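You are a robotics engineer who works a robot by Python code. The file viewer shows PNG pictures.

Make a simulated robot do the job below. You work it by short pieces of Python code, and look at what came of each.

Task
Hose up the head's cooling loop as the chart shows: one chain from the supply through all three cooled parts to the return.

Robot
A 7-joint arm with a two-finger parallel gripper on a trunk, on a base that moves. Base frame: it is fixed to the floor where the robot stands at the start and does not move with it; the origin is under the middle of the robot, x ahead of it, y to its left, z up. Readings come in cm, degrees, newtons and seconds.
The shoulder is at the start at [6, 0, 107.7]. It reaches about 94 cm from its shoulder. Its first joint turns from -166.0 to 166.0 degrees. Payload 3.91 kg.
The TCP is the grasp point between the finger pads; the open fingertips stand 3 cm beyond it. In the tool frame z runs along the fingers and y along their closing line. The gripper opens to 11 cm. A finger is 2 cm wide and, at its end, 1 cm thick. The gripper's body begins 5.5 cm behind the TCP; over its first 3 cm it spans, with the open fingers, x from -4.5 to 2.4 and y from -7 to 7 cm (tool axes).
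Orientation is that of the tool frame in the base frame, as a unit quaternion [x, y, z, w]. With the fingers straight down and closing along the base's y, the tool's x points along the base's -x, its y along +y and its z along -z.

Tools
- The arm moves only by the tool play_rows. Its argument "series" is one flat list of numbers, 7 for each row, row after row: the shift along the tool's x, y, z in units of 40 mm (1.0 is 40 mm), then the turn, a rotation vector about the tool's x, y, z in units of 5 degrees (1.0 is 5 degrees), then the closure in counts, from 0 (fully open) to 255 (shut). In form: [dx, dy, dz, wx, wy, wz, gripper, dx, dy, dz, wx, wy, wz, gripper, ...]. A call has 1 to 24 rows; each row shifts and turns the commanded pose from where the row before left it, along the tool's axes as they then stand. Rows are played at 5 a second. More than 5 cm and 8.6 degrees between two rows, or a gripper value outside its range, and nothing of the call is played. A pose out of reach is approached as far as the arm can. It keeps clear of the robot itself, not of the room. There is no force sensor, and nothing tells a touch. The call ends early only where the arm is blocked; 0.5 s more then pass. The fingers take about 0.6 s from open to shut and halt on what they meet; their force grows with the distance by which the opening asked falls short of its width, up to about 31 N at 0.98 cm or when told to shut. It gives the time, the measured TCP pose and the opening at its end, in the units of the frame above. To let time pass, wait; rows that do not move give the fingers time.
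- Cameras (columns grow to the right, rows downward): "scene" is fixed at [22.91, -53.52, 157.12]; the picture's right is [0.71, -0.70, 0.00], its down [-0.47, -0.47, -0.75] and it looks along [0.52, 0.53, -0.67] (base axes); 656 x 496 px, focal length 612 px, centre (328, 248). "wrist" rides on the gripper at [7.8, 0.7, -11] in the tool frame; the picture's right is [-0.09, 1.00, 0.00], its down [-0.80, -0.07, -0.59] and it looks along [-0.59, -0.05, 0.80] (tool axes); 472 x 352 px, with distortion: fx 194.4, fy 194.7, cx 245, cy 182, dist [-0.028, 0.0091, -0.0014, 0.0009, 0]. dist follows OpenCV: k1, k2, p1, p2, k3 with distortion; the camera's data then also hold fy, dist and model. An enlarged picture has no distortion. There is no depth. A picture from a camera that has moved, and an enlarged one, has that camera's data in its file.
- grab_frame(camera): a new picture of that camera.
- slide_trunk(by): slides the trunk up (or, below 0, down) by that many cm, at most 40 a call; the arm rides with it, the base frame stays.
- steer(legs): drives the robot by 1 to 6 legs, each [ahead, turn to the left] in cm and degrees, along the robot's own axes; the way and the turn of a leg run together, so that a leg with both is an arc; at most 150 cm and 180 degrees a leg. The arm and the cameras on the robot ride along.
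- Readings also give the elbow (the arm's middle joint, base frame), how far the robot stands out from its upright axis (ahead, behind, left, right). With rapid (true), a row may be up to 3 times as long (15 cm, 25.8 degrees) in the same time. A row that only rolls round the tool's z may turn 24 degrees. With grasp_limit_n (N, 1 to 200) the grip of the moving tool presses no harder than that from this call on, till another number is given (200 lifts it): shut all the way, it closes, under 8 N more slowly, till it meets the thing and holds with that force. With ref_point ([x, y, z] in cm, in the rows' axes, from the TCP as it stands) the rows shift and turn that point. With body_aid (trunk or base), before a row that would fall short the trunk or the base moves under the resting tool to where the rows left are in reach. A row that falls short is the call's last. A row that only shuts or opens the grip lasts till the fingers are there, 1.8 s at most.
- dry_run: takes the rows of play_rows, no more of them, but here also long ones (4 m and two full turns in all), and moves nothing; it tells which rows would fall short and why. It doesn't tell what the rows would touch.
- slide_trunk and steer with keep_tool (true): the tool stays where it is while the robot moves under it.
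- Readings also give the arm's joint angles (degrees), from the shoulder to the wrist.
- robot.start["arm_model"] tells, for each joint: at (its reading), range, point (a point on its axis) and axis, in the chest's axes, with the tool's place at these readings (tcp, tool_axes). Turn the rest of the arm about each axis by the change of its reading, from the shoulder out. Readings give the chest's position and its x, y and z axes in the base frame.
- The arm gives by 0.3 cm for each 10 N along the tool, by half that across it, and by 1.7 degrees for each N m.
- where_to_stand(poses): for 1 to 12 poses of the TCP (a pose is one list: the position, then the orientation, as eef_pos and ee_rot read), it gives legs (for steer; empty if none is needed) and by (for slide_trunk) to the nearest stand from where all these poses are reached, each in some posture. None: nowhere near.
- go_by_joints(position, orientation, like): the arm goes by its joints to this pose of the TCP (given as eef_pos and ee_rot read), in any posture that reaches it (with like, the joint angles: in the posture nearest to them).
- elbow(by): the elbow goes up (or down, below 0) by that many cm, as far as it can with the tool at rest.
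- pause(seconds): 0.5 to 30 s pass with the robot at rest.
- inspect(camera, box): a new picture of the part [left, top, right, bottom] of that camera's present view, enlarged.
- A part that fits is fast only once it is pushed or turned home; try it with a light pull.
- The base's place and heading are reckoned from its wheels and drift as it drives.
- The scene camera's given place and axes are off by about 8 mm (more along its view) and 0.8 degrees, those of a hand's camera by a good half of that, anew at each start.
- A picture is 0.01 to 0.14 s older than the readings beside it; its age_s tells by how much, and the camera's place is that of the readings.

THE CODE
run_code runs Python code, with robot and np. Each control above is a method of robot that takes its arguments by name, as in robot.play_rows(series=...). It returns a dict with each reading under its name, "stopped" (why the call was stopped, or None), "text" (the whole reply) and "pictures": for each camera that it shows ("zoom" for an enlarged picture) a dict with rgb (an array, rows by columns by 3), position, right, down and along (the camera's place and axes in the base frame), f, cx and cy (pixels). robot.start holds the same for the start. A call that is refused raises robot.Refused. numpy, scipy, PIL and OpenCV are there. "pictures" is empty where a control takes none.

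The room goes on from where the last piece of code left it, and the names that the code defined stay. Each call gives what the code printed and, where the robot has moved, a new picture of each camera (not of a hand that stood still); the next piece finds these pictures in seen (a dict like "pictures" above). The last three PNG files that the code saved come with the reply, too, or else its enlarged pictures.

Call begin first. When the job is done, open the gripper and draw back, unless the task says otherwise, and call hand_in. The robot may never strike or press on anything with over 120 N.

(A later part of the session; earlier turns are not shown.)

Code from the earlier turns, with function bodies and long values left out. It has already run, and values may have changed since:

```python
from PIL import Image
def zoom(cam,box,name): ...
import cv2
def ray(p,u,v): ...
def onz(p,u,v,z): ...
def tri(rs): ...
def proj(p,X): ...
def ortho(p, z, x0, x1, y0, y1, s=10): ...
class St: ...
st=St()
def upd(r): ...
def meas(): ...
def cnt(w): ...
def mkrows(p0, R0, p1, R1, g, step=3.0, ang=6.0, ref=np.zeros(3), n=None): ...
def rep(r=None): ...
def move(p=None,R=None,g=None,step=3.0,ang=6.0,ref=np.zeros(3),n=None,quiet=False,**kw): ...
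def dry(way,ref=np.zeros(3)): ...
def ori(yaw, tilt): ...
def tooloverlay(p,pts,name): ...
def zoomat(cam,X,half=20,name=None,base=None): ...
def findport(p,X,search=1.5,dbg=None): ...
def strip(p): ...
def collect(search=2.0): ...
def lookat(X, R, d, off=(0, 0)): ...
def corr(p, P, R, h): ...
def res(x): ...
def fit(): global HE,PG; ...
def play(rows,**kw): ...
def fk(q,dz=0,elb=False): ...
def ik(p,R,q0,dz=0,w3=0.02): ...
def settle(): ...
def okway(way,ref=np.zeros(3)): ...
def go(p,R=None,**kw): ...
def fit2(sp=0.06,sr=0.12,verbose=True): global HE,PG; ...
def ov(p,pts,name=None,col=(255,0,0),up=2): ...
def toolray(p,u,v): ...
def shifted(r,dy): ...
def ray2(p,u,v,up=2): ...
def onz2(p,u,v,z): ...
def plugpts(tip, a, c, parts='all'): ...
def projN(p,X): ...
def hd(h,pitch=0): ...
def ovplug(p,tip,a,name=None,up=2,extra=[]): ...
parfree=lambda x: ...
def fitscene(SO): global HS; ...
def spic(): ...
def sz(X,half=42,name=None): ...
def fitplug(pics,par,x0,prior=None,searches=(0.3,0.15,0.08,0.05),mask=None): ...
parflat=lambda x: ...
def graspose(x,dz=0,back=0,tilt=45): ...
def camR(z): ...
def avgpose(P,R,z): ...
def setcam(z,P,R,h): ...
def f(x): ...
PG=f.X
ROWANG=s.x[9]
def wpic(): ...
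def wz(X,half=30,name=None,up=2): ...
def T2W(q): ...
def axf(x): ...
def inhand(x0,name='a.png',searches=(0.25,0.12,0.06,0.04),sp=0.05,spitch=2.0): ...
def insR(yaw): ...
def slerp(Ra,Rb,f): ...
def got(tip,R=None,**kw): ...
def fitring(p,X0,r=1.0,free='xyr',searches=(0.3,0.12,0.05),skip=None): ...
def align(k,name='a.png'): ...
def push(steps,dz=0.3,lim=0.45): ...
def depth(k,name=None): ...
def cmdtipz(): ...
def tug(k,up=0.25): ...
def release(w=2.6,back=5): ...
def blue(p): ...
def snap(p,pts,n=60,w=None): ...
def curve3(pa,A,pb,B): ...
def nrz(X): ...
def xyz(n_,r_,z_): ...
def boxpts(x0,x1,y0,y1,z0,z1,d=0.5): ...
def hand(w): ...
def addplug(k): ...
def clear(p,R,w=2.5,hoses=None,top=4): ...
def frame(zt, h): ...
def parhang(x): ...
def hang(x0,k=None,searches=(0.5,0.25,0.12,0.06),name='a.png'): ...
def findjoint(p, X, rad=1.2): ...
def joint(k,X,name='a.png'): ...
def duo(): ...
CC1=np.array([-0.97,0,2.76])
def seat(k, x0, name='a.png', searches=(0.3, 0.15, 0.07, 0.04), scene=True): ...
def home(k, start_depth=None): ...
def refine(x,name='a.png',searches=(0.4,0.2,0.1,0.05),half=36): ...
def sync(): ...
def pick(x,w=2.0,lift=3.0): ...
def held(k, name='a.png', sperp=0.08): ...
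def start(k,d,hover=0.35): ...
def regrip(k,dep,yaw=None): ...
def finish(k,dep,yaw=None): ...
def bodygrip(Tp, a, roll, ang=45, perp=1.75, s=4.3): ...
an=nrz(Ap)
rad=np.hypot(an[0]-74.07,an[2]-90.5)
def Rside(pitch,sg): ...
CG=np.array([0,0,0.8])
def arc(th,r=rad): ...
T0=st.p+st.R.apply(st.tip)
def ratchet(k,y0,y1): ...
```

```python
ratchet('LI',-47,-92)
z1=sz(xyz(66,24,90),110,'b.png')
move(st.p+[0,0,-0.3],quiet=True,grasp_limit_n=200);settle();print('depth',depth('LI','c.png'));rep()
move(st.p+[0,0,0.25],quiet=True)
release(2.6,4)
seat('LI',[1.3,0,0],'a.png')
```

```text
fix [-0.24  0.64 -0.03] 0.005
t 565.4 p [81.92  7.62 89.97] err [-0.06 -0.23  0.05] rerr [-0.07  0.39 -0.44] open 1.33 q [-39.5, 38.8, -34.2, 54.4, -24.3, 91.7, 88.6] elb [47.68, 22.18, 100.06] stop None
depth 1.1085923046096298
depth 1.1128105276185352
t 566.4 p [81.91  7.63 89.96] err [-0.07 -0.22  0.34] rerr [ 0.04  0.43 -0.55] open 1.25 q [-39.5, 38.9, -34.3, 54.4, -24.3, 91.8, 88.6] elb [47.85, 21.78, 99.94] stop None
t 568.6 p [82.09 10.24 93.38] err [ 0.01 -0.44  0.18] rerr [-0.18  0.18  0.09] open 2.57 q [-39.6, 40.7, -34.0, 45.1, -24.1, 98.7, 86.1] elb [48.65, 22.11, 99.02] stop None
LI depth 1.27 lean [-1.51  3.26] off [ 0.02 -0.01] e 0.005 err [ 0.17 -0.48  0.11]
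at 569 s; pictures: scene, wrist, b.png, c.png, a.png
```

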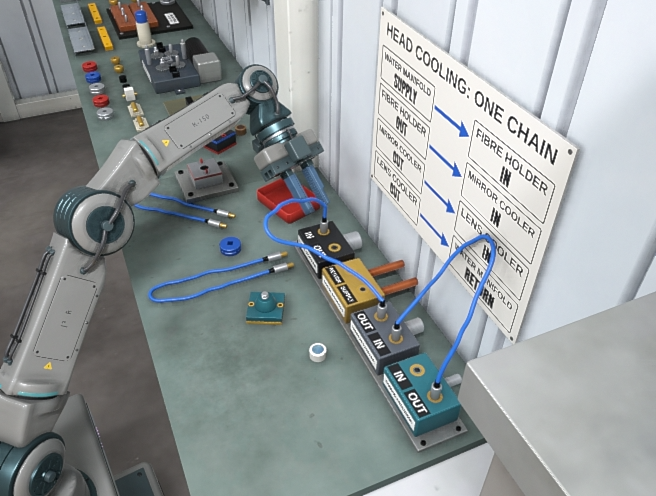

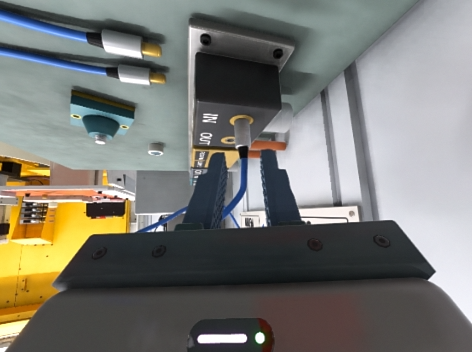

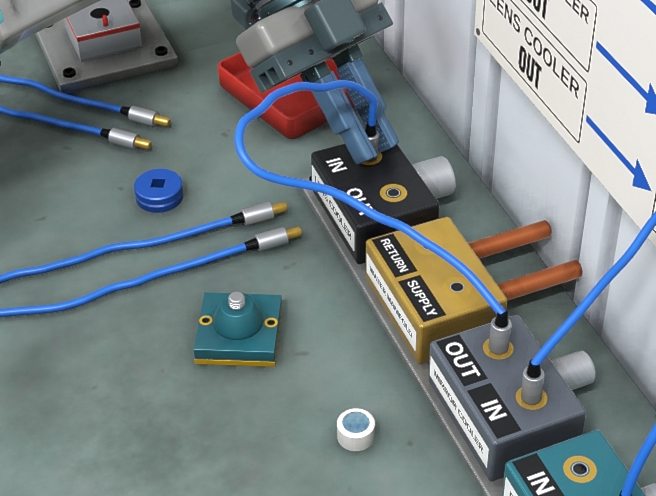

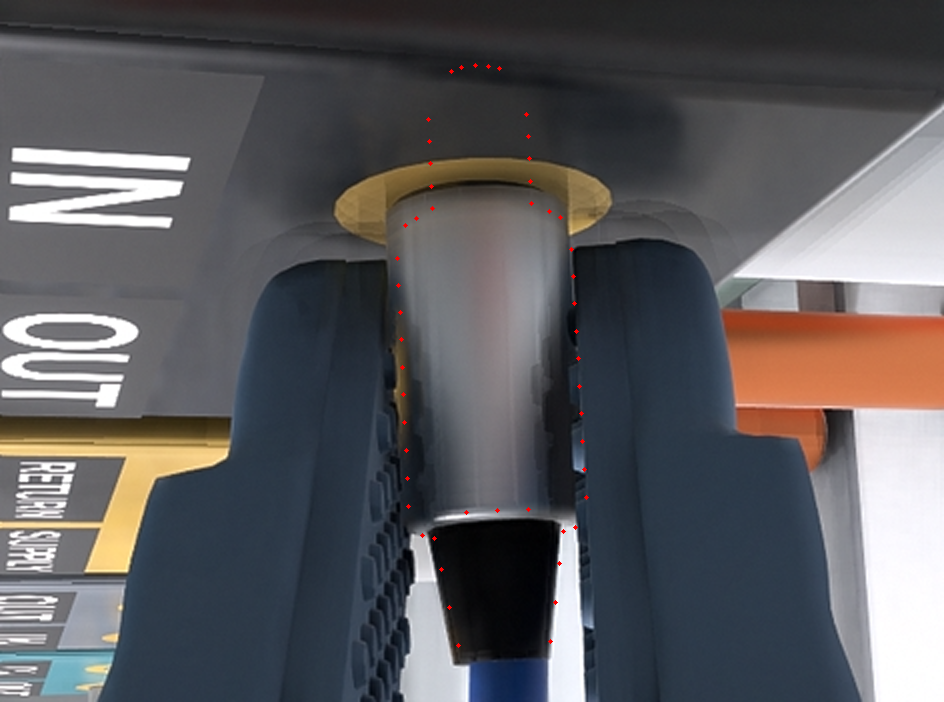

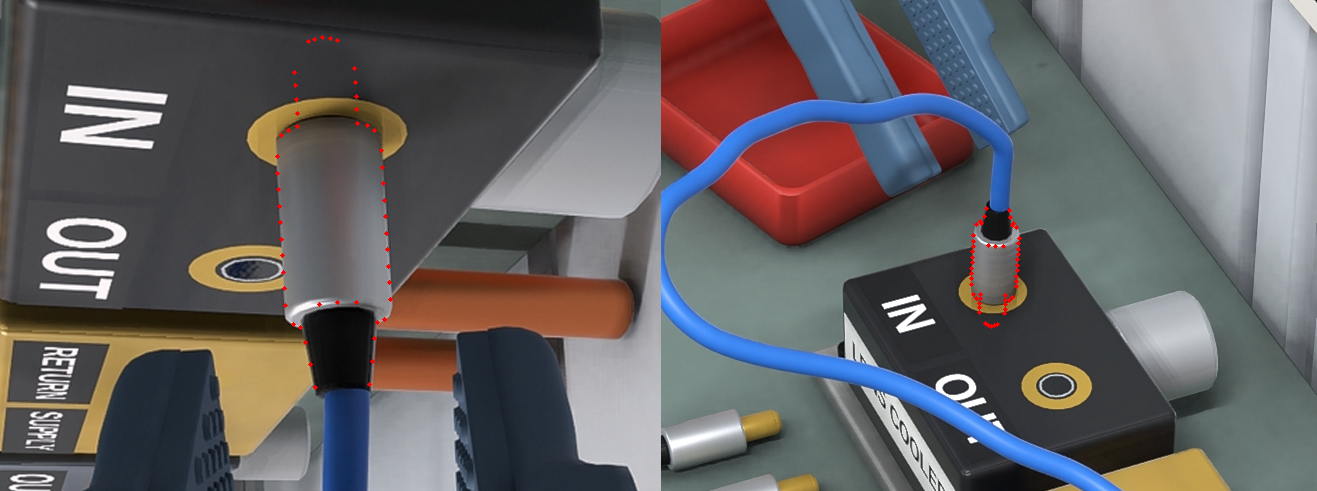

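```python
print(CG,CC1,an,rad)
sync()
go(st.p+st.R.apply([0,0,-3])+[0,0,2],quiet=True)
print(nrz(st.p))
```

```text
[0.  0.  0.8] [-0.97  0.    2.76] [60.17 26.08 96.87] 15.286791344928472
[72.2  40.99 97.36]
at 570 s; pictures: scene, wrist
```

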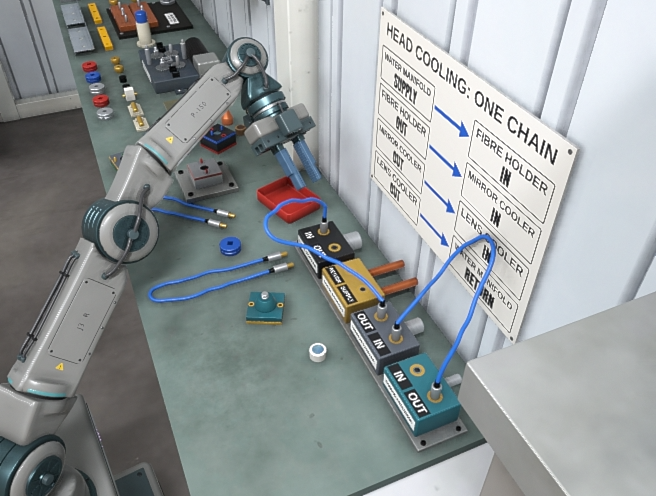

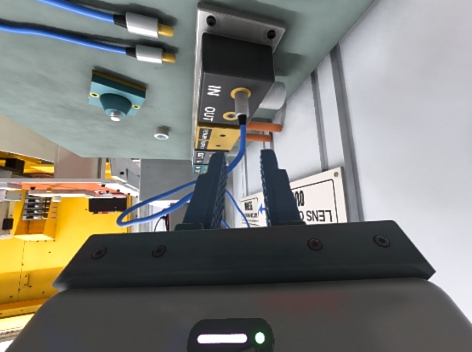

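```python
w_=wpic();s_=spic()
print(tri([ray(w_,118,221),ray(s_,266,220)]));X,_=tri([ray(w_,118,221),ray(s_,266,220)]);print(nrz(X))
A_=snap(s_,[(325,215),(322,202),(305,201),(285,201),(270,212),(267,227),(280,240),(310,246),(340,263),(365,282),(381,300)],n=30,w=4)
o,d=None,None
for a in A_[::2]:
    o,d=ray(s_,*a)
    # where the ray meets the plane through the two plugs' tops and the apex
    P1=PG['LI']+[0,0,4.5];P2=PG['MO']+[0,0,3.5];nn=np.cross(P2-P1,X-P1);t=((P1-o)@nn)/(d@nn);print(a.round(0),nrz(o+d*t))
for pitch in (0,15,25):
  for sg in (1,-1):
    R=Rside(pitch,sg);print(pitch,sg,R.as_matrix().round(2).tolist())
```

```text
(array([67.09,  4.05, 99.54]), [0.14, 0.14])
[61.17 27.85 99.54]
[324. 215.] [73.8  34.45 91.7 ]
[320. 202.] [74.84 38.72 91.22]
[305. 201.] [71.4  37.58 93.39]
[289. 201.] [68.   36.01 95.51]
[277. 208.] [64.6  32.35 97.53]
[266. 220.] [61.31 28.04 99.46]
[270. 235.] [60.64 24.07 99.72]
[285. 242.] [62.49 23.01 98.47]
[300. 245.] [64.93 23.16 96.91]
[314. 250.] [66.95 22.65 95.58]
[327. 257.] [68.77 21.7  94.37]
[341. 264.] [70.51 20.39 93.19]
[354. 273.] [72.11 18.93 92.1 ]
[366. 282.] [73.27 17.04 91.26]
[376. 294.] [73.85 14.62 90.79]
0 1 [[0.36, 0.0, 0.93], [0.93, -0.0, -0.36], [0.0, 1.0, -0.0]]
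0 -1 [[-0.36, 0.0, 0.93], [-0.93, 0.0, -0.36], [0.0, -1.0, 0.0]]
15 1 [[0.36, 0.24, 0.9], [0.93, -0.09, -0.35], [0.0, 0.97, -0.26]]
15 -1 [[-0.36, -0.24, 0.9], [-0.93, 0.09, -0.35], [0.0, -0.97, -0.26]]
25 1 [[0.36, 0.39, 0.85], [0.93, -0.15, -0.33], [-0.0, 0.91, -0.42]]
25 -1 [[-0.36, -0.39, 0.85], [-0.93, 0.15, -0.33], [0.0, -0.91, -0.42]]
at 570 s; pictures: none, as the robot has not moved
```

```python
an=np.array([61.0,26.5,99.7]);rad=np.hypot(74.07-an[0],an[2]-90.5);th0=np.degrees(np.arctan2(an[2]-90.5,74.07-an[0]));print(rad,th0)
CG=np.array([0,0,1.8])
R1=Rside(20,1)
way=[(xyz(60,42,104),slerp(st.R,R1,0.4)),(xyz(53,27,103),R1)]
print(okway(way,CG))
for p_,R_ in way: print(clear(p_-R_.apply(CG),R_))
for p_,R_ in way: go(p_,R_,ref=CG,g=cnt(3.5))
```

```text
15.983269377696162 35.14179355065704
True
[('fing-puck', 17.53), ('fing-plugLI', 18.3), ('body-pillar', 18.43), ('fing-blkLO', 18.75)]
[('fing-tealtop', 14.64), ('fing-teal', 16.75), ('body-bench', 17.66), ('fing-bench', 18.39)]
t 572.1 p [ 70.7   18.87 105.03] err [ 0.33  0.18 -0.27] rerr [ 0.03  0.06 -0.29] open 3.45 q [-66.0, 10.8, -34.8, 68.8, -35.2, 88.1, 113.9] elb [31.2, 19.42, 109.17] stop None
t 574.2 p [ 57.77   6.88 103.44] err [ 0.19  0.09 -0.18] rerr [ 0.38 -0.45  0.05] open 3.45 q [-66.8, -40.2, -20.9, 123.0, -77.0, 60.2, 162.0] elb [10.82, -5.25, 103.59] stop None
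at 574 s; pictures: scene, wrist
```

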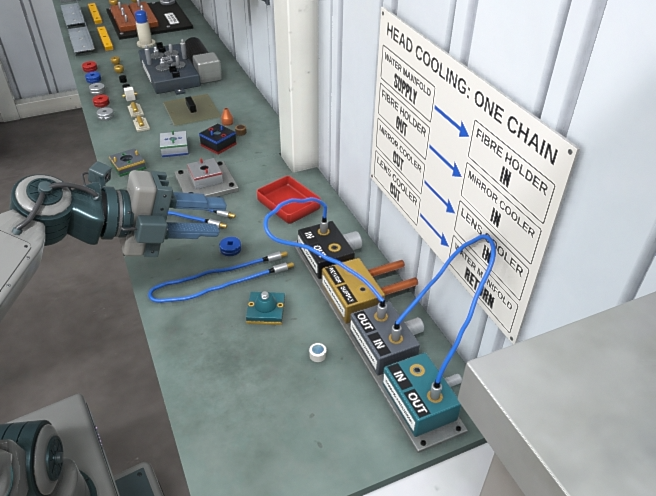

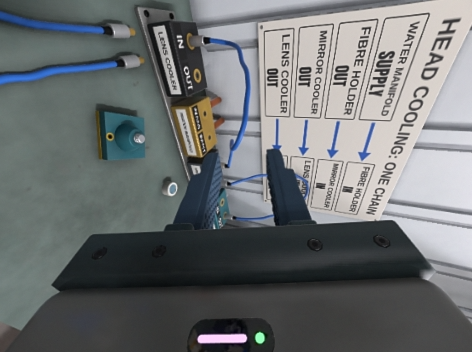

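```python
w_=wpic();s_=spic()
B_=snap(w_,[(210,41),(238,46),(246,70),(248,100),(244,130),(232,146),(229,160)],n=40,w=4)
A_=snap(s_,[(322,202),(305,201),(285,201),(270,212),(267,227),(280,240),(310,246),(340,263)],n=24,w=4)
C_=curve3(s_,A_,w_,B_);print(np.c_[nrz(C_[:,:3]),C_[:,3]].round(2))
way=[(arc(th),Rside(20+(th-35)/83*20,1)) for th in (35,55,75,95,118)]
print(okway(way,CG))
for p_,R_ in way: print(nrz(p_),clear(p_-R_.apply(CG),R_,1.0))
print([j['range'] for j in robot.start['arm_model']['joints']] if 'joints' in robot.start['arm_model'] else robot.start['arm_model'])
```

```text
[[ 73.52  34.73  94.05   0.  ]
 [ 71.92  33.81  95.9    0.09]
 [ 70.75  33.84  96.36   0.08]
 [ 69.76  34.55  95.99   0.  ]
 [ 68.57  34.6   96.42   0.  ]
 [ 66.48  31.89  98.73   0.  ]
 [ 66.49  35.    96.06   0.  ]
 [ 63.95  29.9   99.63   0.01]
 [ 62.83  28.88  99.89   0.  ]
 [ 61.58  27.91 100.09   0.  ]
 [ 60.88  26.75  99.82   0.  ]
 [ 60.65  25.74  99.29   0.01]
 [ 61.05  24.9   98.71   0.  ]
 [ 61.76  24.22  98.19   0.01]
 [ 62.7   23.82  97.8    0.01]
 [ 63.64  23.52  97.46   0.  ]
 [ 64.58  23.23  97.12   0.01]
 [ 65.54  22.97  96.82   0.01]
 [ 66.37  22.49  96.39   0.  ]
 [ 67.12  22.    95.96   0.01]
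 [ 68.3   22.05  95.81   0.01]
 [ 68.57  21.15  95.22   0.  ]
 [ 69.23  20.57  94.76   0.01]
 [ 69.99  19.78  94.17   0.  ]]
True
[61.55 26.5  99.27] [('body-tealtop', 10.7), ('fing-tealtop', 10.99), ('body-teal', 12.46), ('fing-blkSU', 13.07)]
[ 65.3   26.5  103.02] [('body-tealtop', 14.1), ('fing-blkSU', 14.81), ('fing-plugLI', 14.81), ('fing-blkLO', 14.84)]
[ 70.11  26.5  105.27] [('fing-wall', 12.3), ('fing-plugLI', 14.82), ('fing-blkSU', 16.43), ('fing-blkLO', 16.45)]
[ 75.4   26.5  105.73] [('fing-wall', 6.95), ('body-wall', 11.22), ('fing-plugLI', 14.9), ('cam-wall', 16.75)]
[ 81.25  26.5  104.  ] [('fing-wall', 1.06), ('body-wall', 4.49), ('cam-wall', 10.03), ('body-plugLI', 14.45)]
{'at': [14.98, -4.83, -25.89, 132.09, -2.66, 52.29, -39.15], 'range': [[-164.0, 164.0], [-84.0, 118.0], [-147.0, 147.0], [2.0, 147.0], [-164.0, 164.0], [-115.0, 115.0], [-172.0, 172.0]], 'point': [[6.0, 0.0, -15.99], [6.0, 0.0, 0.01], [5.07, 0.25, 11.37], [5.75, -1.65, 38.16], [14.3, -8.84, 34.29], [28.9, -20.73, 19.74], [28.9, -20.73, 12.74]], 'axis': [[0.0, 0.0, -1.0], [0.2585, 0.966, 0.0], [-0.0814, 0.0218, 0.9964], [0.6528, 0.7566, 0.0368], [0.6135, -0.4996, -0.6116], [0.6315, 0.7754, 0.0001], [0.0, 0.0001, -1.0]], 'slides': [False, False, False, False, False, False, False], 'tcp': [28.91, -20.72, -0.76], 'tool_axes': [[-1.0, 0.0001, 0.0], [0.0001, 1.0, 0.0001], [0.0, 0.0001, -1.0]]}
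at 574 s; pictures: scene, wrist
```

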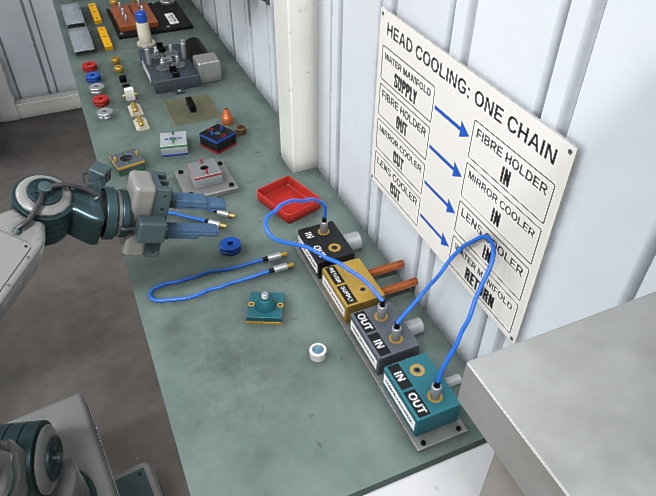

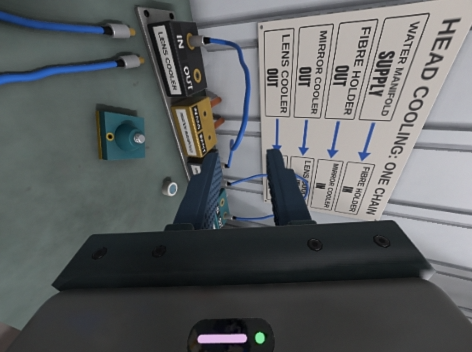

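```python
go(xyz(60.9,26.5,99.75),R1,ref=CG,step=2,quiet=True)
move(g=cnt(0.45),quiet=True);settle();print(st.r['opening'])
wz(T2W(CG),50,'a.png')
for th in (45,55,65,75,85,95,105,116):
    move(arc(th,16.0),Rside(20+(th-35)/83*20,1),ref=CG,quiet=True)
settle();rep()
z1=sz(xyz(74,24,96),110,'b.png')
```

```text
0.57
t 583.9 p [ 84.08  -3.96 105.83] err [ 0.18 -0.1  -0.2 ] rerr [ 0.42 -0.4  -0.28] open 0.59 q [-138.3, -30.6, -101.1, 61.8, -57.8, 64.7, 123.1] elb [37.46, -1.56, 104.71] stop None
at 584 s; pictures: scene, wrist, a.png, b.png
```

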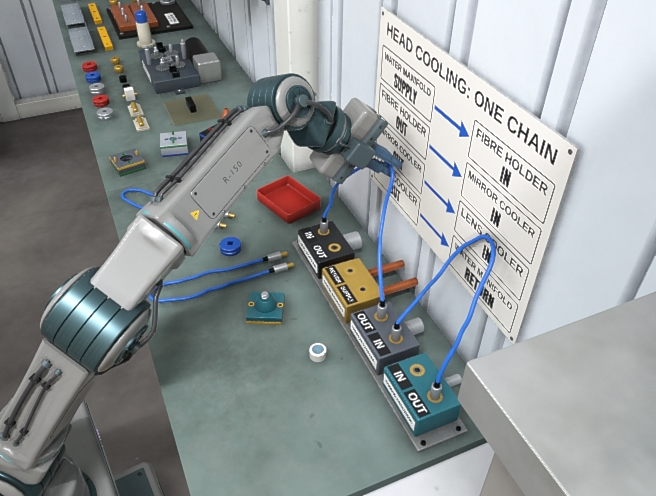

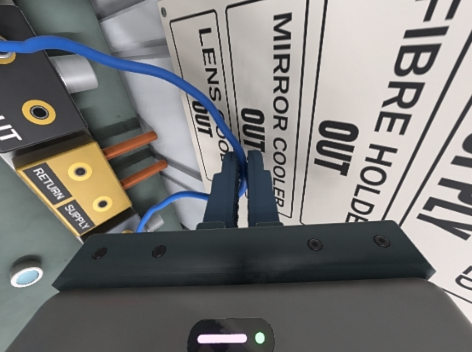

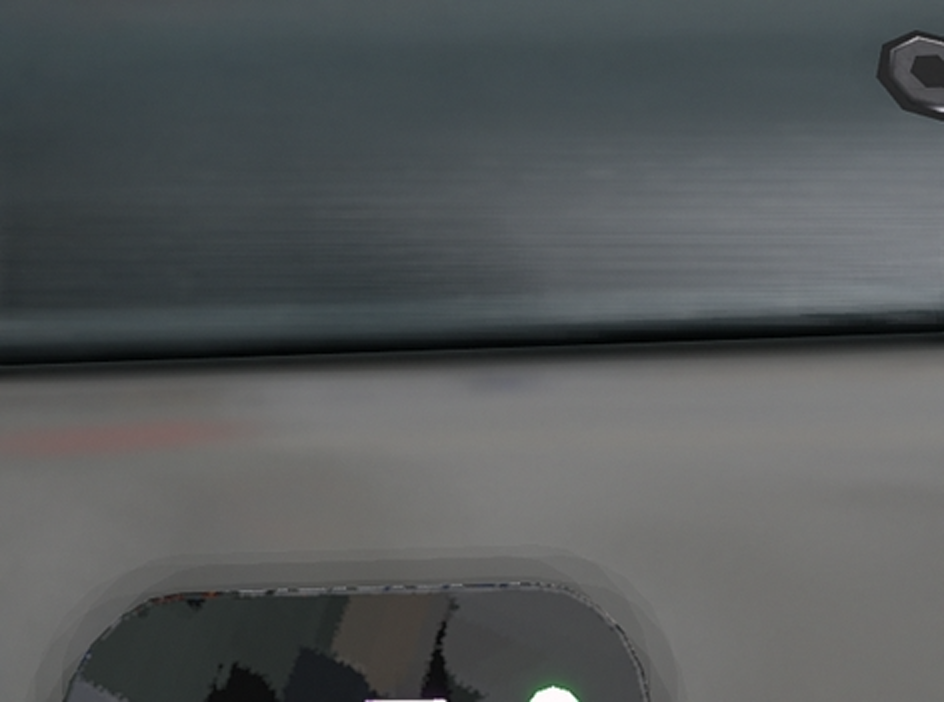

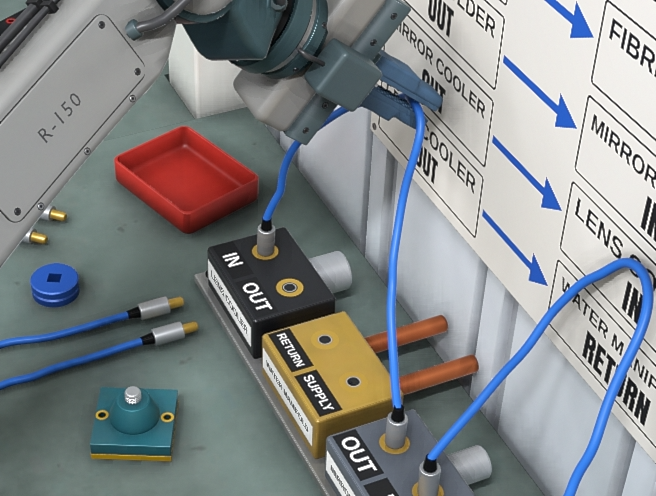

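```python
move(g=cnt(2.5),quiet=True);settle()
go(st.p+st.R.apply([0,0,-6])+[0,0,-1.0],step=1.5,quiet=True);upd(robot.pause(seconds=2));rep()
z1=sz(xyz(74,24,96),110,'b.png')
```

```text
t 588.2 p [ 79.92  -2.04 108.71] err [ 0.34  0.16 -0.13] rerr [ 0.26 -0.08 -0.38] open 2.54 q [-129.9, -24.9, -95.2, 65.6, -52.5, 66.2, 122.6] elb [33.66, -0.4, 106.6] stop None
at 588 s; pictures: scene, wrist, b.png
```

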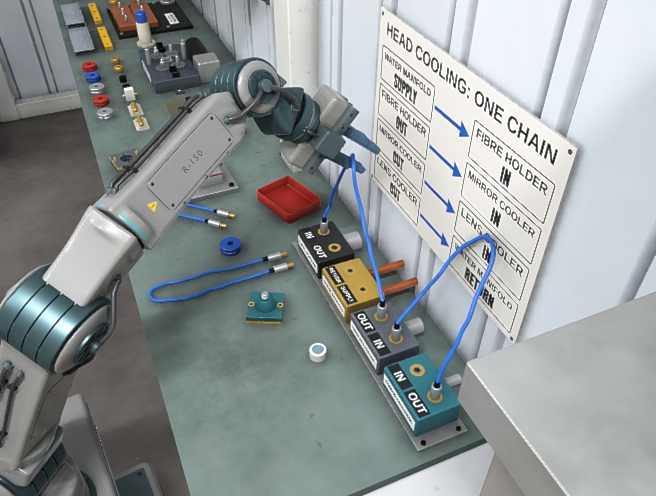

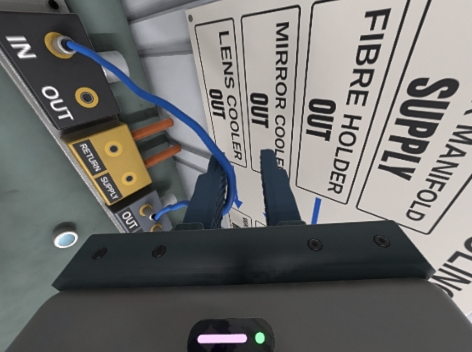

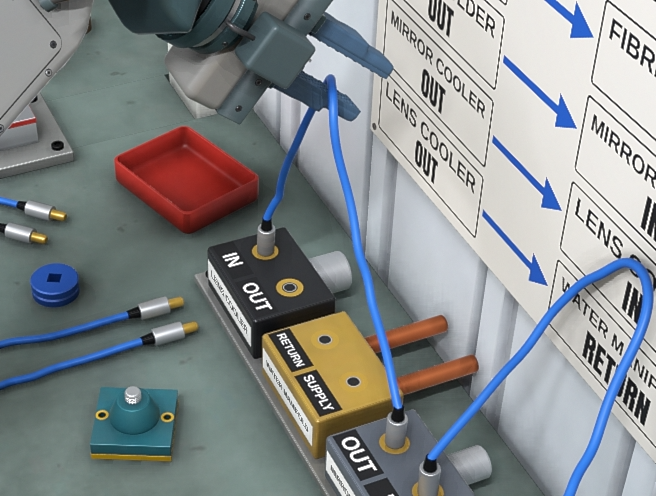

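```python
move(g=cnt(4.5),quiet=True)
go(st.p+st.R.apply([0,-0.8,0]),step=1,quiet=True);upd(robot.pause(seconds=2));rep()
z1=sz(xyz(74,24,96),110,'b.png')
```

```text
t 591.9 p [ 79.24  -2.02 108.17] err [ 0.14 -0.   -0.06] rerr [ 0.2   0.01 -0.42] open 4.44 q [-127.1, -24.0, -93.8, 68.1, -51.5, 64.8, 123.2] elb [32.63, -0.27, 106.9] stop None
at 592 s; pictures: scene, wrist, b.png
```

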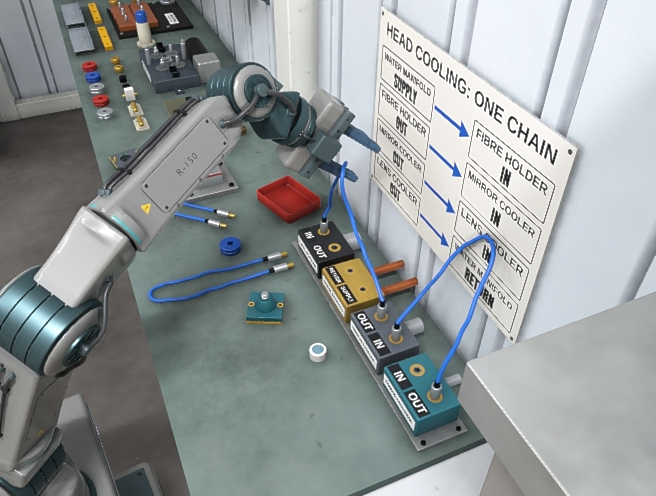

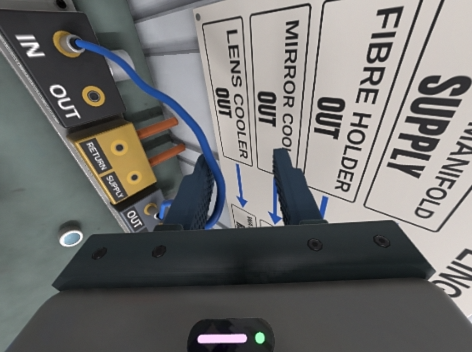

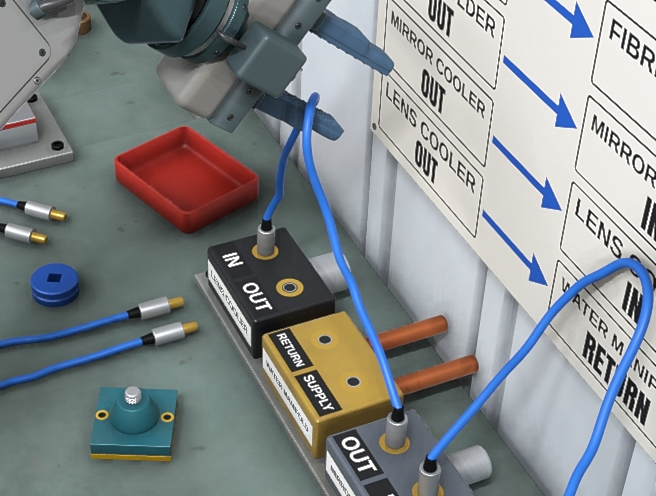

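```python
print(nrz(st.p))
go(xyz(66,26.5,104),Rside(30,1),ref=CG,quiet=True,step=2)
go(xyz(60,26.5,101),Rside(25,1),ref=CG,quiet=True,step=2)
go(xyz(54,26.5,100),Rside(25,1),ref=CG,quiet=True,step=2);settle()
z1=sz(xyz(66,24,90),110,'b.png')
R2=ori(-47,45);Tp=PG['LI']+[0,0,-1.3];p2=Tp-R2.apply(st.tip)
way=[(xyz(55,40,101),slerp(st.R,R2,0.6)),(p2+R2.apply([0,0,-6])+xyz(0,2,0.5),R2)]
print(okway(way))
for p_,R_ in way: go(p_,R_,g=cnt(2.4))
```

```text
[ 74.56  26.5  108.23]
True
t 598.6 p [ 65.86  17.76 100.94] err [ 0.17  0.16 -0.06] rerr [ 0.06 -0.1  -0.18] open 2.35 q [-78.7, -12.4, -32.5, 99.4, -51.9, 70.8, 111.2] elb [22.68, 7.37, 110.16] stop None
t 600.3 p [78.83 12.85 94.58] err [ 0.33  0.03 -0.24] rerr [ 0.2   0.13 -0.18] open 2.35 q [-63.7, 16.4, -47.0, 82.8, -26.7, 59.5, 61.9] elb [33.87, 21.12, 107.74] stop None
at 600 s; pictures: scene, wrist, b.png
```

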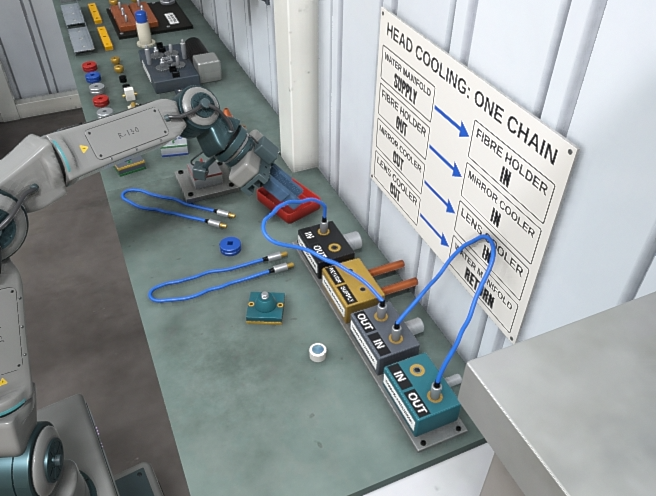

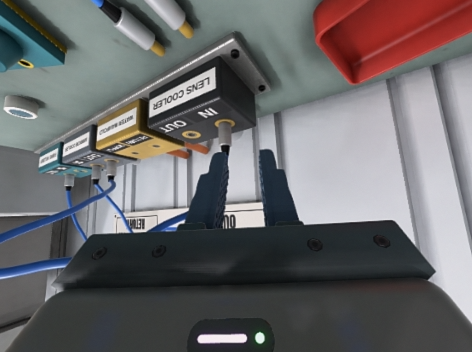

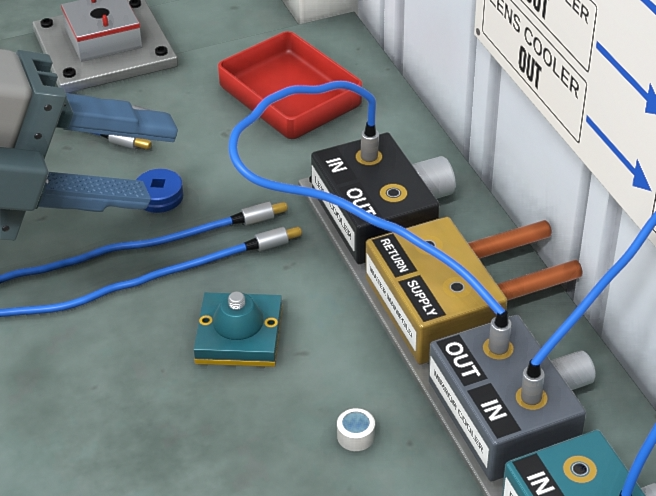

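```python
def ratchet(k,y0,y1,first=False):
    st.ih=np.array([1.80,0,4.28,45,0]);st.tip=st.ih[:3].copy();st.ax=axf(st.ih)
    move(g=cnt(2.4),quiet=True)
    got(PG[k]+[0,0,-1.25],ori(y0,45),ang=5,step=1.5,quiet=True);settle()
    z=wz(PG[k]+[0,0,1.2],36);x,e=fitring(z,PG[k],1.05,'xy');d=x[:3]-[0,0,1.3]-T2W(st.tip);print('fix',nrz(d),round(e,3))
    if e<0.02 and np.linalg.norm(d)<0.6: move(st.p+d,quiet=True)
    move(g=255,grasp_limit_n=12,quiet=True);settle()
    T0=st.p+st.R.apply(st.tip)
    got(T0+[0,0,-0.1],ori(y1,45),ang=3,quiet=True);settle();wpic();rep()
    print('depth',depth(k))
ratchet('LI',-45,-95)
z1=sz(xyz(70,24,94),110,'a.png')
ratchet('LI',-45,-95)
z1=sz(xyz(70,24,94),110,'b.png')
```

```text
fix [-0.12 -0.17  0.04] 0.003
t 609.1 p [82.09  8.21 90.02] err [ 0.23  0.01 -0.05] rerr [ 0.15  0.15 -0.33] open 1.26 q [-44.9, 44.5, -51.0, 50.9, -11.8, 93.4, 84.5] elb [49.07, 24.71, 97.54] stop None
depth 1.3121510650337456
fix [-0.12 -0.18 -0.05] 0.003
t 619.2 p [82.05  8.2  89.97] err [ 0.2   0.01 -0.01] rerr [-0.32  0.01 -0.53] open 1.34 q [-45.3, 44.8, -51.8, 51.2, -11.5, 93.2, 84.5] elb [48.98, 25.02, 97.54] stop None
depth 1.3602230608485542
at 619 s; pictures: scene, wrist, a.png, b.png
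```

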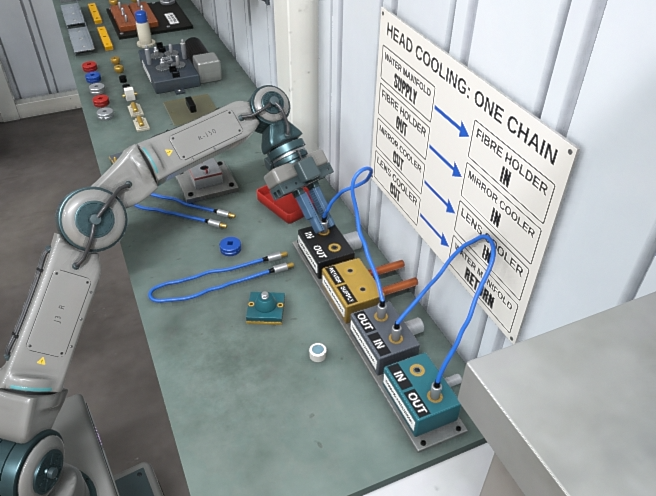

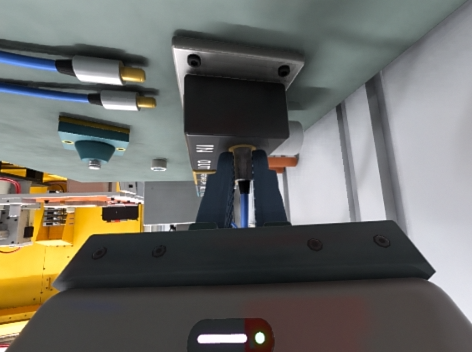

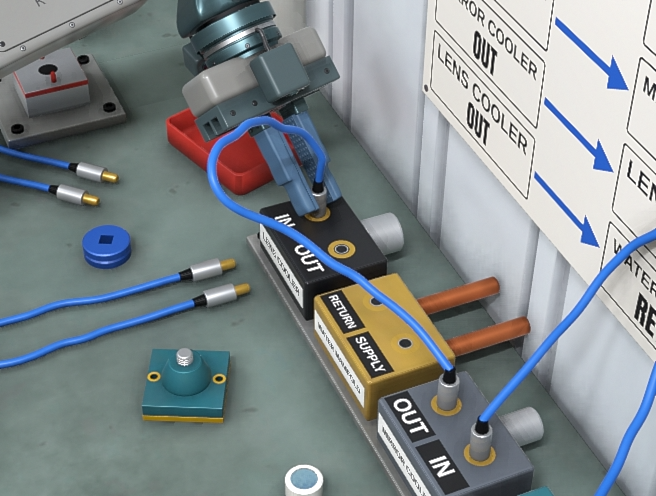

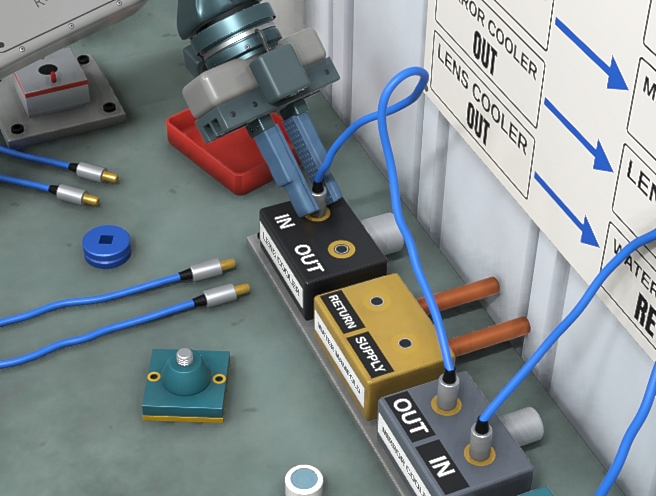

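```python
move(st.p+[0.1,0,-0.35],quiet=True,grasp_limit_n=200);settle();print('depth',depth('LI','c.png'));rep()
move(st.p+[0,0,0.3],quiet=True)
release(2.6,4)
seat('LI',[1.3,0,0],'a.png')
go(xyz(60,36,98),ori(-45,45),quiet=True);settle()
Image.fromarray(cv2.resize(wpic()['rgb'],None,fx=2,fy=2,interpolation=cv2.INTER_CUBIC)).save('b.png')
```

```text
depth 1.3639306615135496
t 620.2 p [82.03  8.2  89.97] err [0.08 0.01 0.34] rerr [-0.15 -0.27 -0.33] open 1.27 q [-45.5, 44.6, -51.8, 51.6, -11.5, 92.7, 84.6] elb [49.17, 24.78, 97.56] stop None
t 622.5 p [82.49 11.07 93.28] err [0.29 0.06 0.02] rerr [ 0.32 -0.21  0.08] open 2.68 q [-42.7, 47.0, -50.6, 38.8, -10.2, 102.1, 82.5] elb [50.27, 24.01, 96.23] stop None
LI depth 1.29 lean [-1.17  3.13] off [ 0.02 -0.01] e 0.008 err [0.32 0.06 0.03]
at 626 s; pictures: scene, wrist, c.png, a.png, b.png
```

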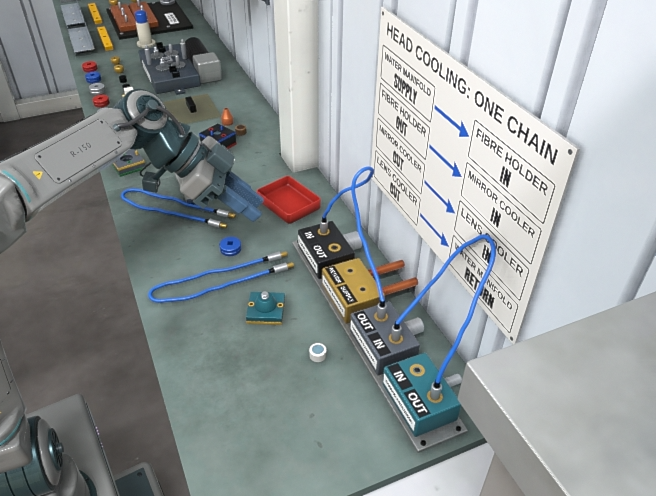

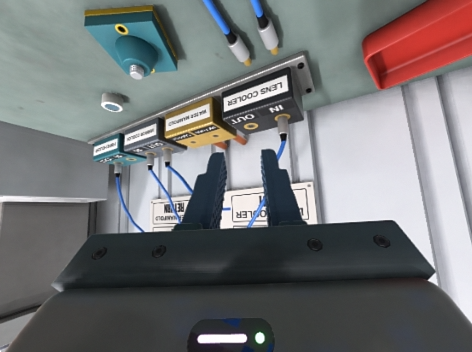

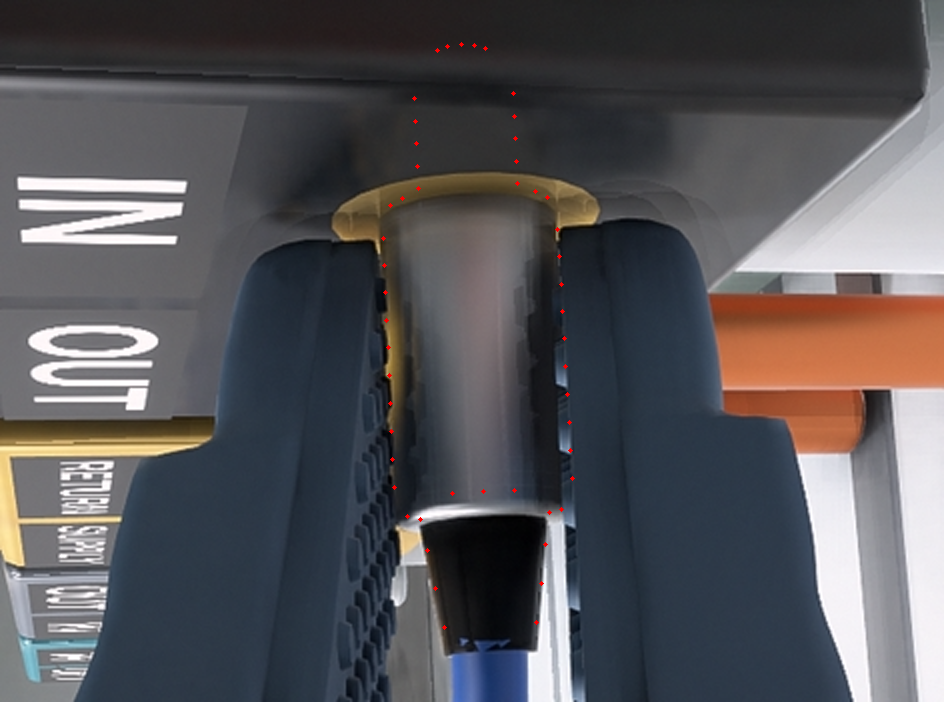

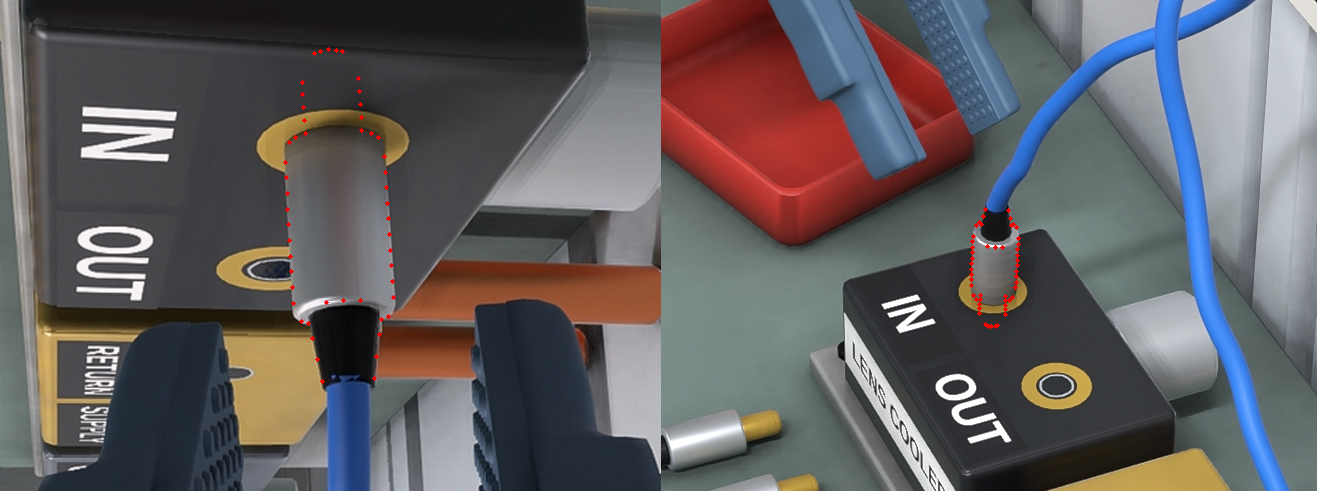

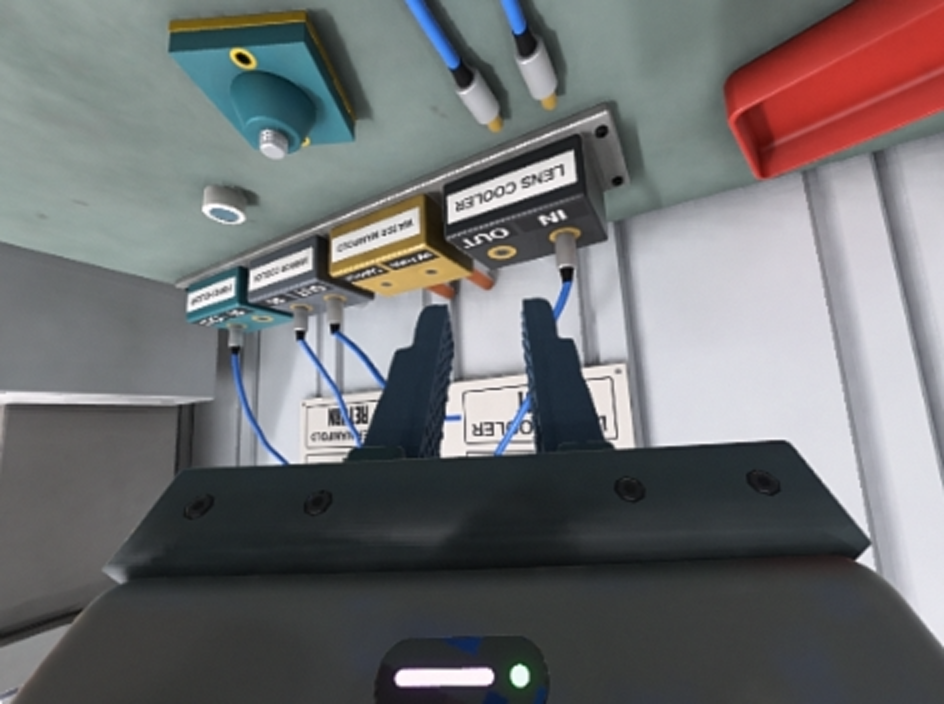

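```python
def repress(k,dep,yaw=None,push_=0.55):
    st.ih=np.array([1.80,0,4.28,45,0]);st.tip=st.ih[:3].copy();st.ax=axf(st.ih)
    R=ori(ROWANG-90 if yaw is None else yaw,45)
    got(PG[k]+[0,0,-dep]+R.apply([0,0,-5])+[0,0,0.5],R,g=cnt(2.2),quiet=True)
    regrip(k,dep,yaw)
    move(st.p+[0,0,-push_],step=0.2,quiet=True);settle();print('depth',round(depth(k),2),'err',nrz(st.Pe-st.p))
    move(st.p+[0,0,push_-0.1],quiet=True)
    release();return seat(k,[1.3,0,0],'a.png' if k=='LI' else 'b.png')
sync()
repress('LI',1.29)
go(st.p+st.R.apply([0,0,-3]),quiet=True)
repress('MO',1.25)
```

```text
fix [-0.1   0.4  -0.05] 0.004
t 632.8 p [80.28  7.19 90.14] err [-0.1  -0.37  0.05] rerr [-0.21 -0.06  0.11] open 1.25 q [-63.3, 12.8, -58.2, 96.3, -1.7, 33.0, 17.6] elb [32.68, 18.59, 108.94] stop None
in hand shift [ 0.14 -0.  ]
depth 1.32
depth 1.33 err [ 0.09 -0.46  0.63]
t 637.7 p [76.98  8.73 94.18] err [-0.1  -0.1   0.16] rerr [ 0.28 -0.15 -0.17] open 2.66 q [-75.4, 4.4, -63.0, 96.4, -16.2, 39.9, 29.2] elb [28.15, 15.36, 109.8] stop None
LI depth 1.35 lean [-1.24  0.12] off [ 0. -0.] e 0.005 err [-0.03 -0.13  0.09]
fix [ 0.1  -0.03 -0.12] 0.005
t 645.8 p [ 72.25 -13.66  90.18] err [0.06 0.08 0.05] rerr [ 0.    0.01 -0.06] open 1.21 q [-94.1, -22.3, -91.7, 100.1, -38.0, 36.7, 21.7] elb [24.21, -2.44, 107.15] stop None
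in hand shift [ 0.08 -0.02]
depth 1.24
depth 1.34 err [0.01 0.02 0.51]
t 650.0 p [ 68.92 -12.62  94.11] err [ 0.03 -0.15  0.05] rerr [0.11 0.03 0.  ] open 2.58 q [-79.8, -21.6, -76.7, 99.9, -34.1, 42.1, 18.6] elb [20.86, -0.55, 107.9] stop None
MO depth 1.34 lean [-1.71 -0.15] off [-0.01 -0.01] e 0.006 err [ 0.12 -0.08  0.13]
at 650 s; pictures: scene, wrist, a.png, c.png, b.png
```

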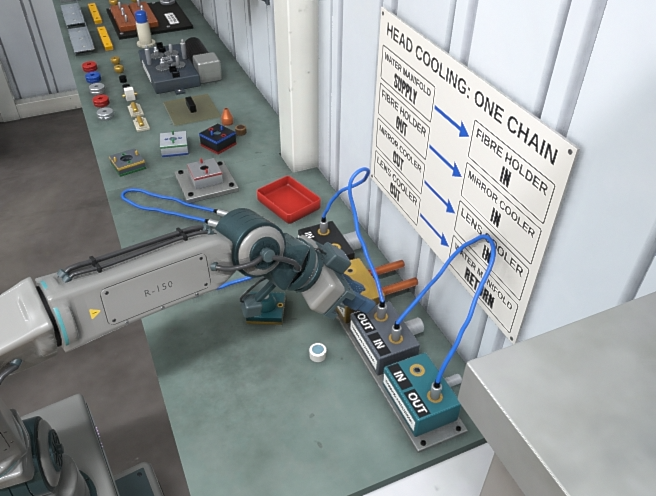

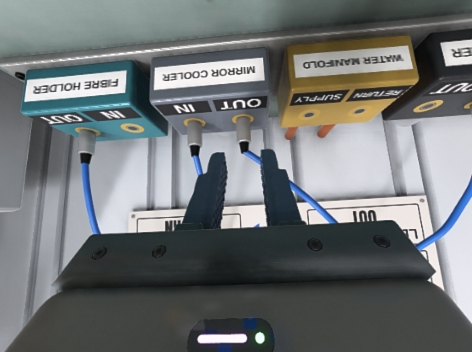

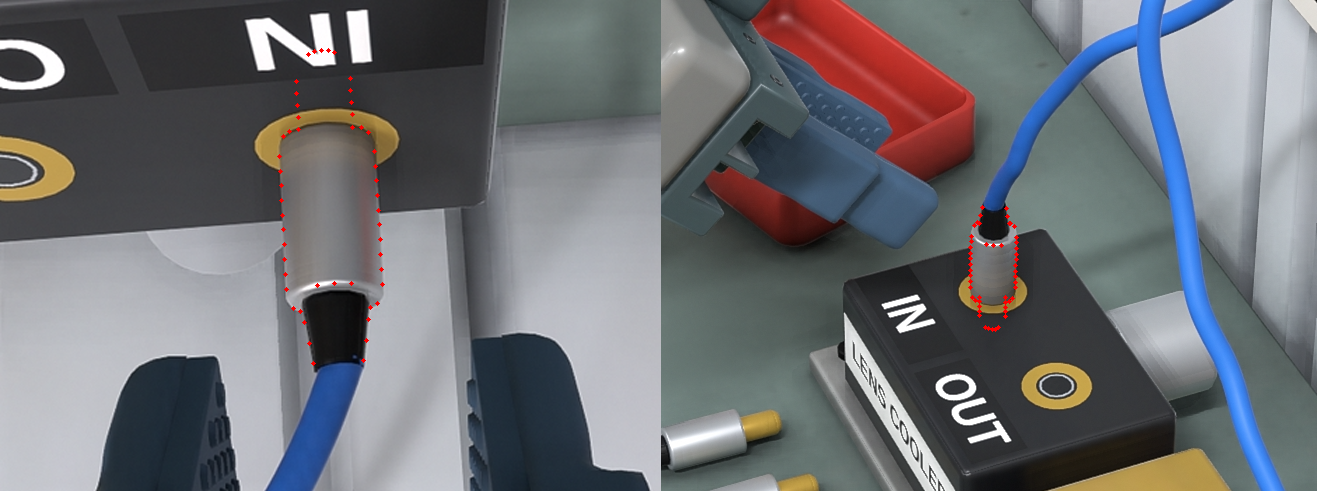

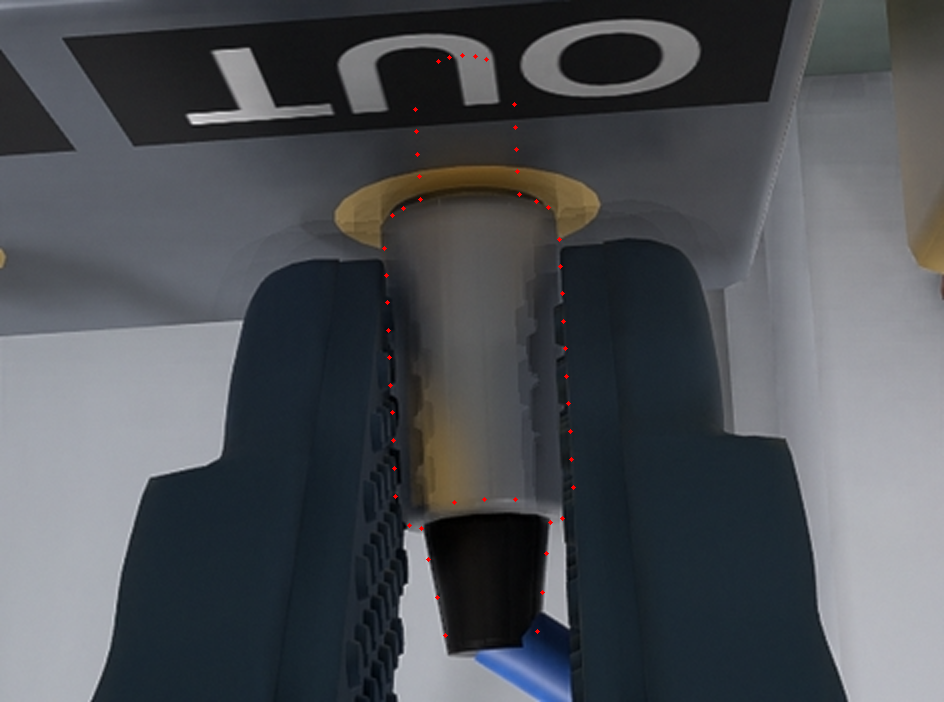

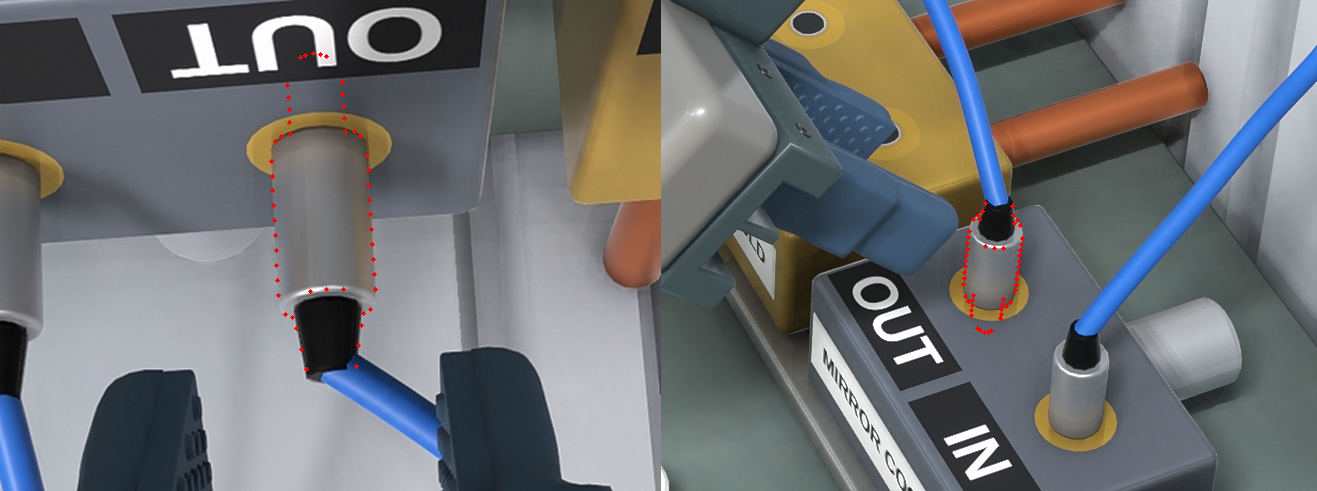

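```python
go(st.p+st.R.apply([0,0,-5]),quiet=True)
go(xyz(58,20,102),Rside(30,1),quiet=True);settle();rep()
w_=wpic();s_=spic()
Image.fromarray(cv2.resize(w_['rgb'],None,fx=2,fy=2,interpolation=cv2.INTER_CUBIC)).save('b.png')
zs=sz(xyz(76,24,96),90,'a.png')
```

```text
NOTE ["stopped in row 16: the arm was blocked (arm near the robot's body); the commanded pose is now the measured one"]
t 655.5 p [ 61.67  -2.48 101.75] err [ 0.36 -0.34 -0.25] rerr [-3.47  2.09  3.04] open 2.58 q [-41.1, -28.6, -28.9, 113.2, -42.5, 38.4, 119.9] elb [10.31, 4.27, 107.1] stop stopped in row 16: the arm was blocked (arm near the robot's body); the commanded pose is now the measured one
STOPPED time: 655.5
eef_pos: [61.67, -2.48, 101.75]
ee_rot: [0.693, 0.525, 0.266, 0.417]
opening: 2.58
joint angles: [-41.1, -28.6, -28.9, 113.2, -42.5, 38.4, 119.9]
elbow: [10.31, 4.27, 107.1]
joints allow a turn about the tool's z of: [0.0, -310.0]
trunk travel left (down, up): [-16.7, 44.3]
robot x, y, heading: [16.99, 14.18, -14.6]
stands out: [51.0, 25.5, 25.8, 25.8]
chest position: [17.22, 14.35, 72.17]
chest axes: [[0.9682, -0.2501, 0.0001], [0.2501, 0.9682, -0.0002], [0.0, 0.0002, 1.0]]
stopped in row 16: the arm was blocked (arm near the robot's body); the commanded pose is now the measured one
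Traceback (most recent call last):
  File "code127", line 2, in <module>
    go(xyz(58,20,102),Rside(30,1),quiet=True);settle();rep()
    ~~^^^^^^^^^^^^^^^^^^^^^^^^^^^^^^^^^^^^^^^
  File "code19", line 12, in go
    return move(p,R,**kw)
  File "code5", line 38, in move
    r=play(mkrows(st.p,st.R,p-R.apply(ref),R,g,step,ang,ref,n),**kw)
  File "code12", line 12, in play
    rep();print('STOPPED',r['text']);st.p,st.R=meas();raise RuntimeError('stopped')
                                                      ^^^^^^^^^^^^^^^^^^^^^^^^^^^^^
RuntimeError: stopped
at 656 s; pictures: scene, wrist
```

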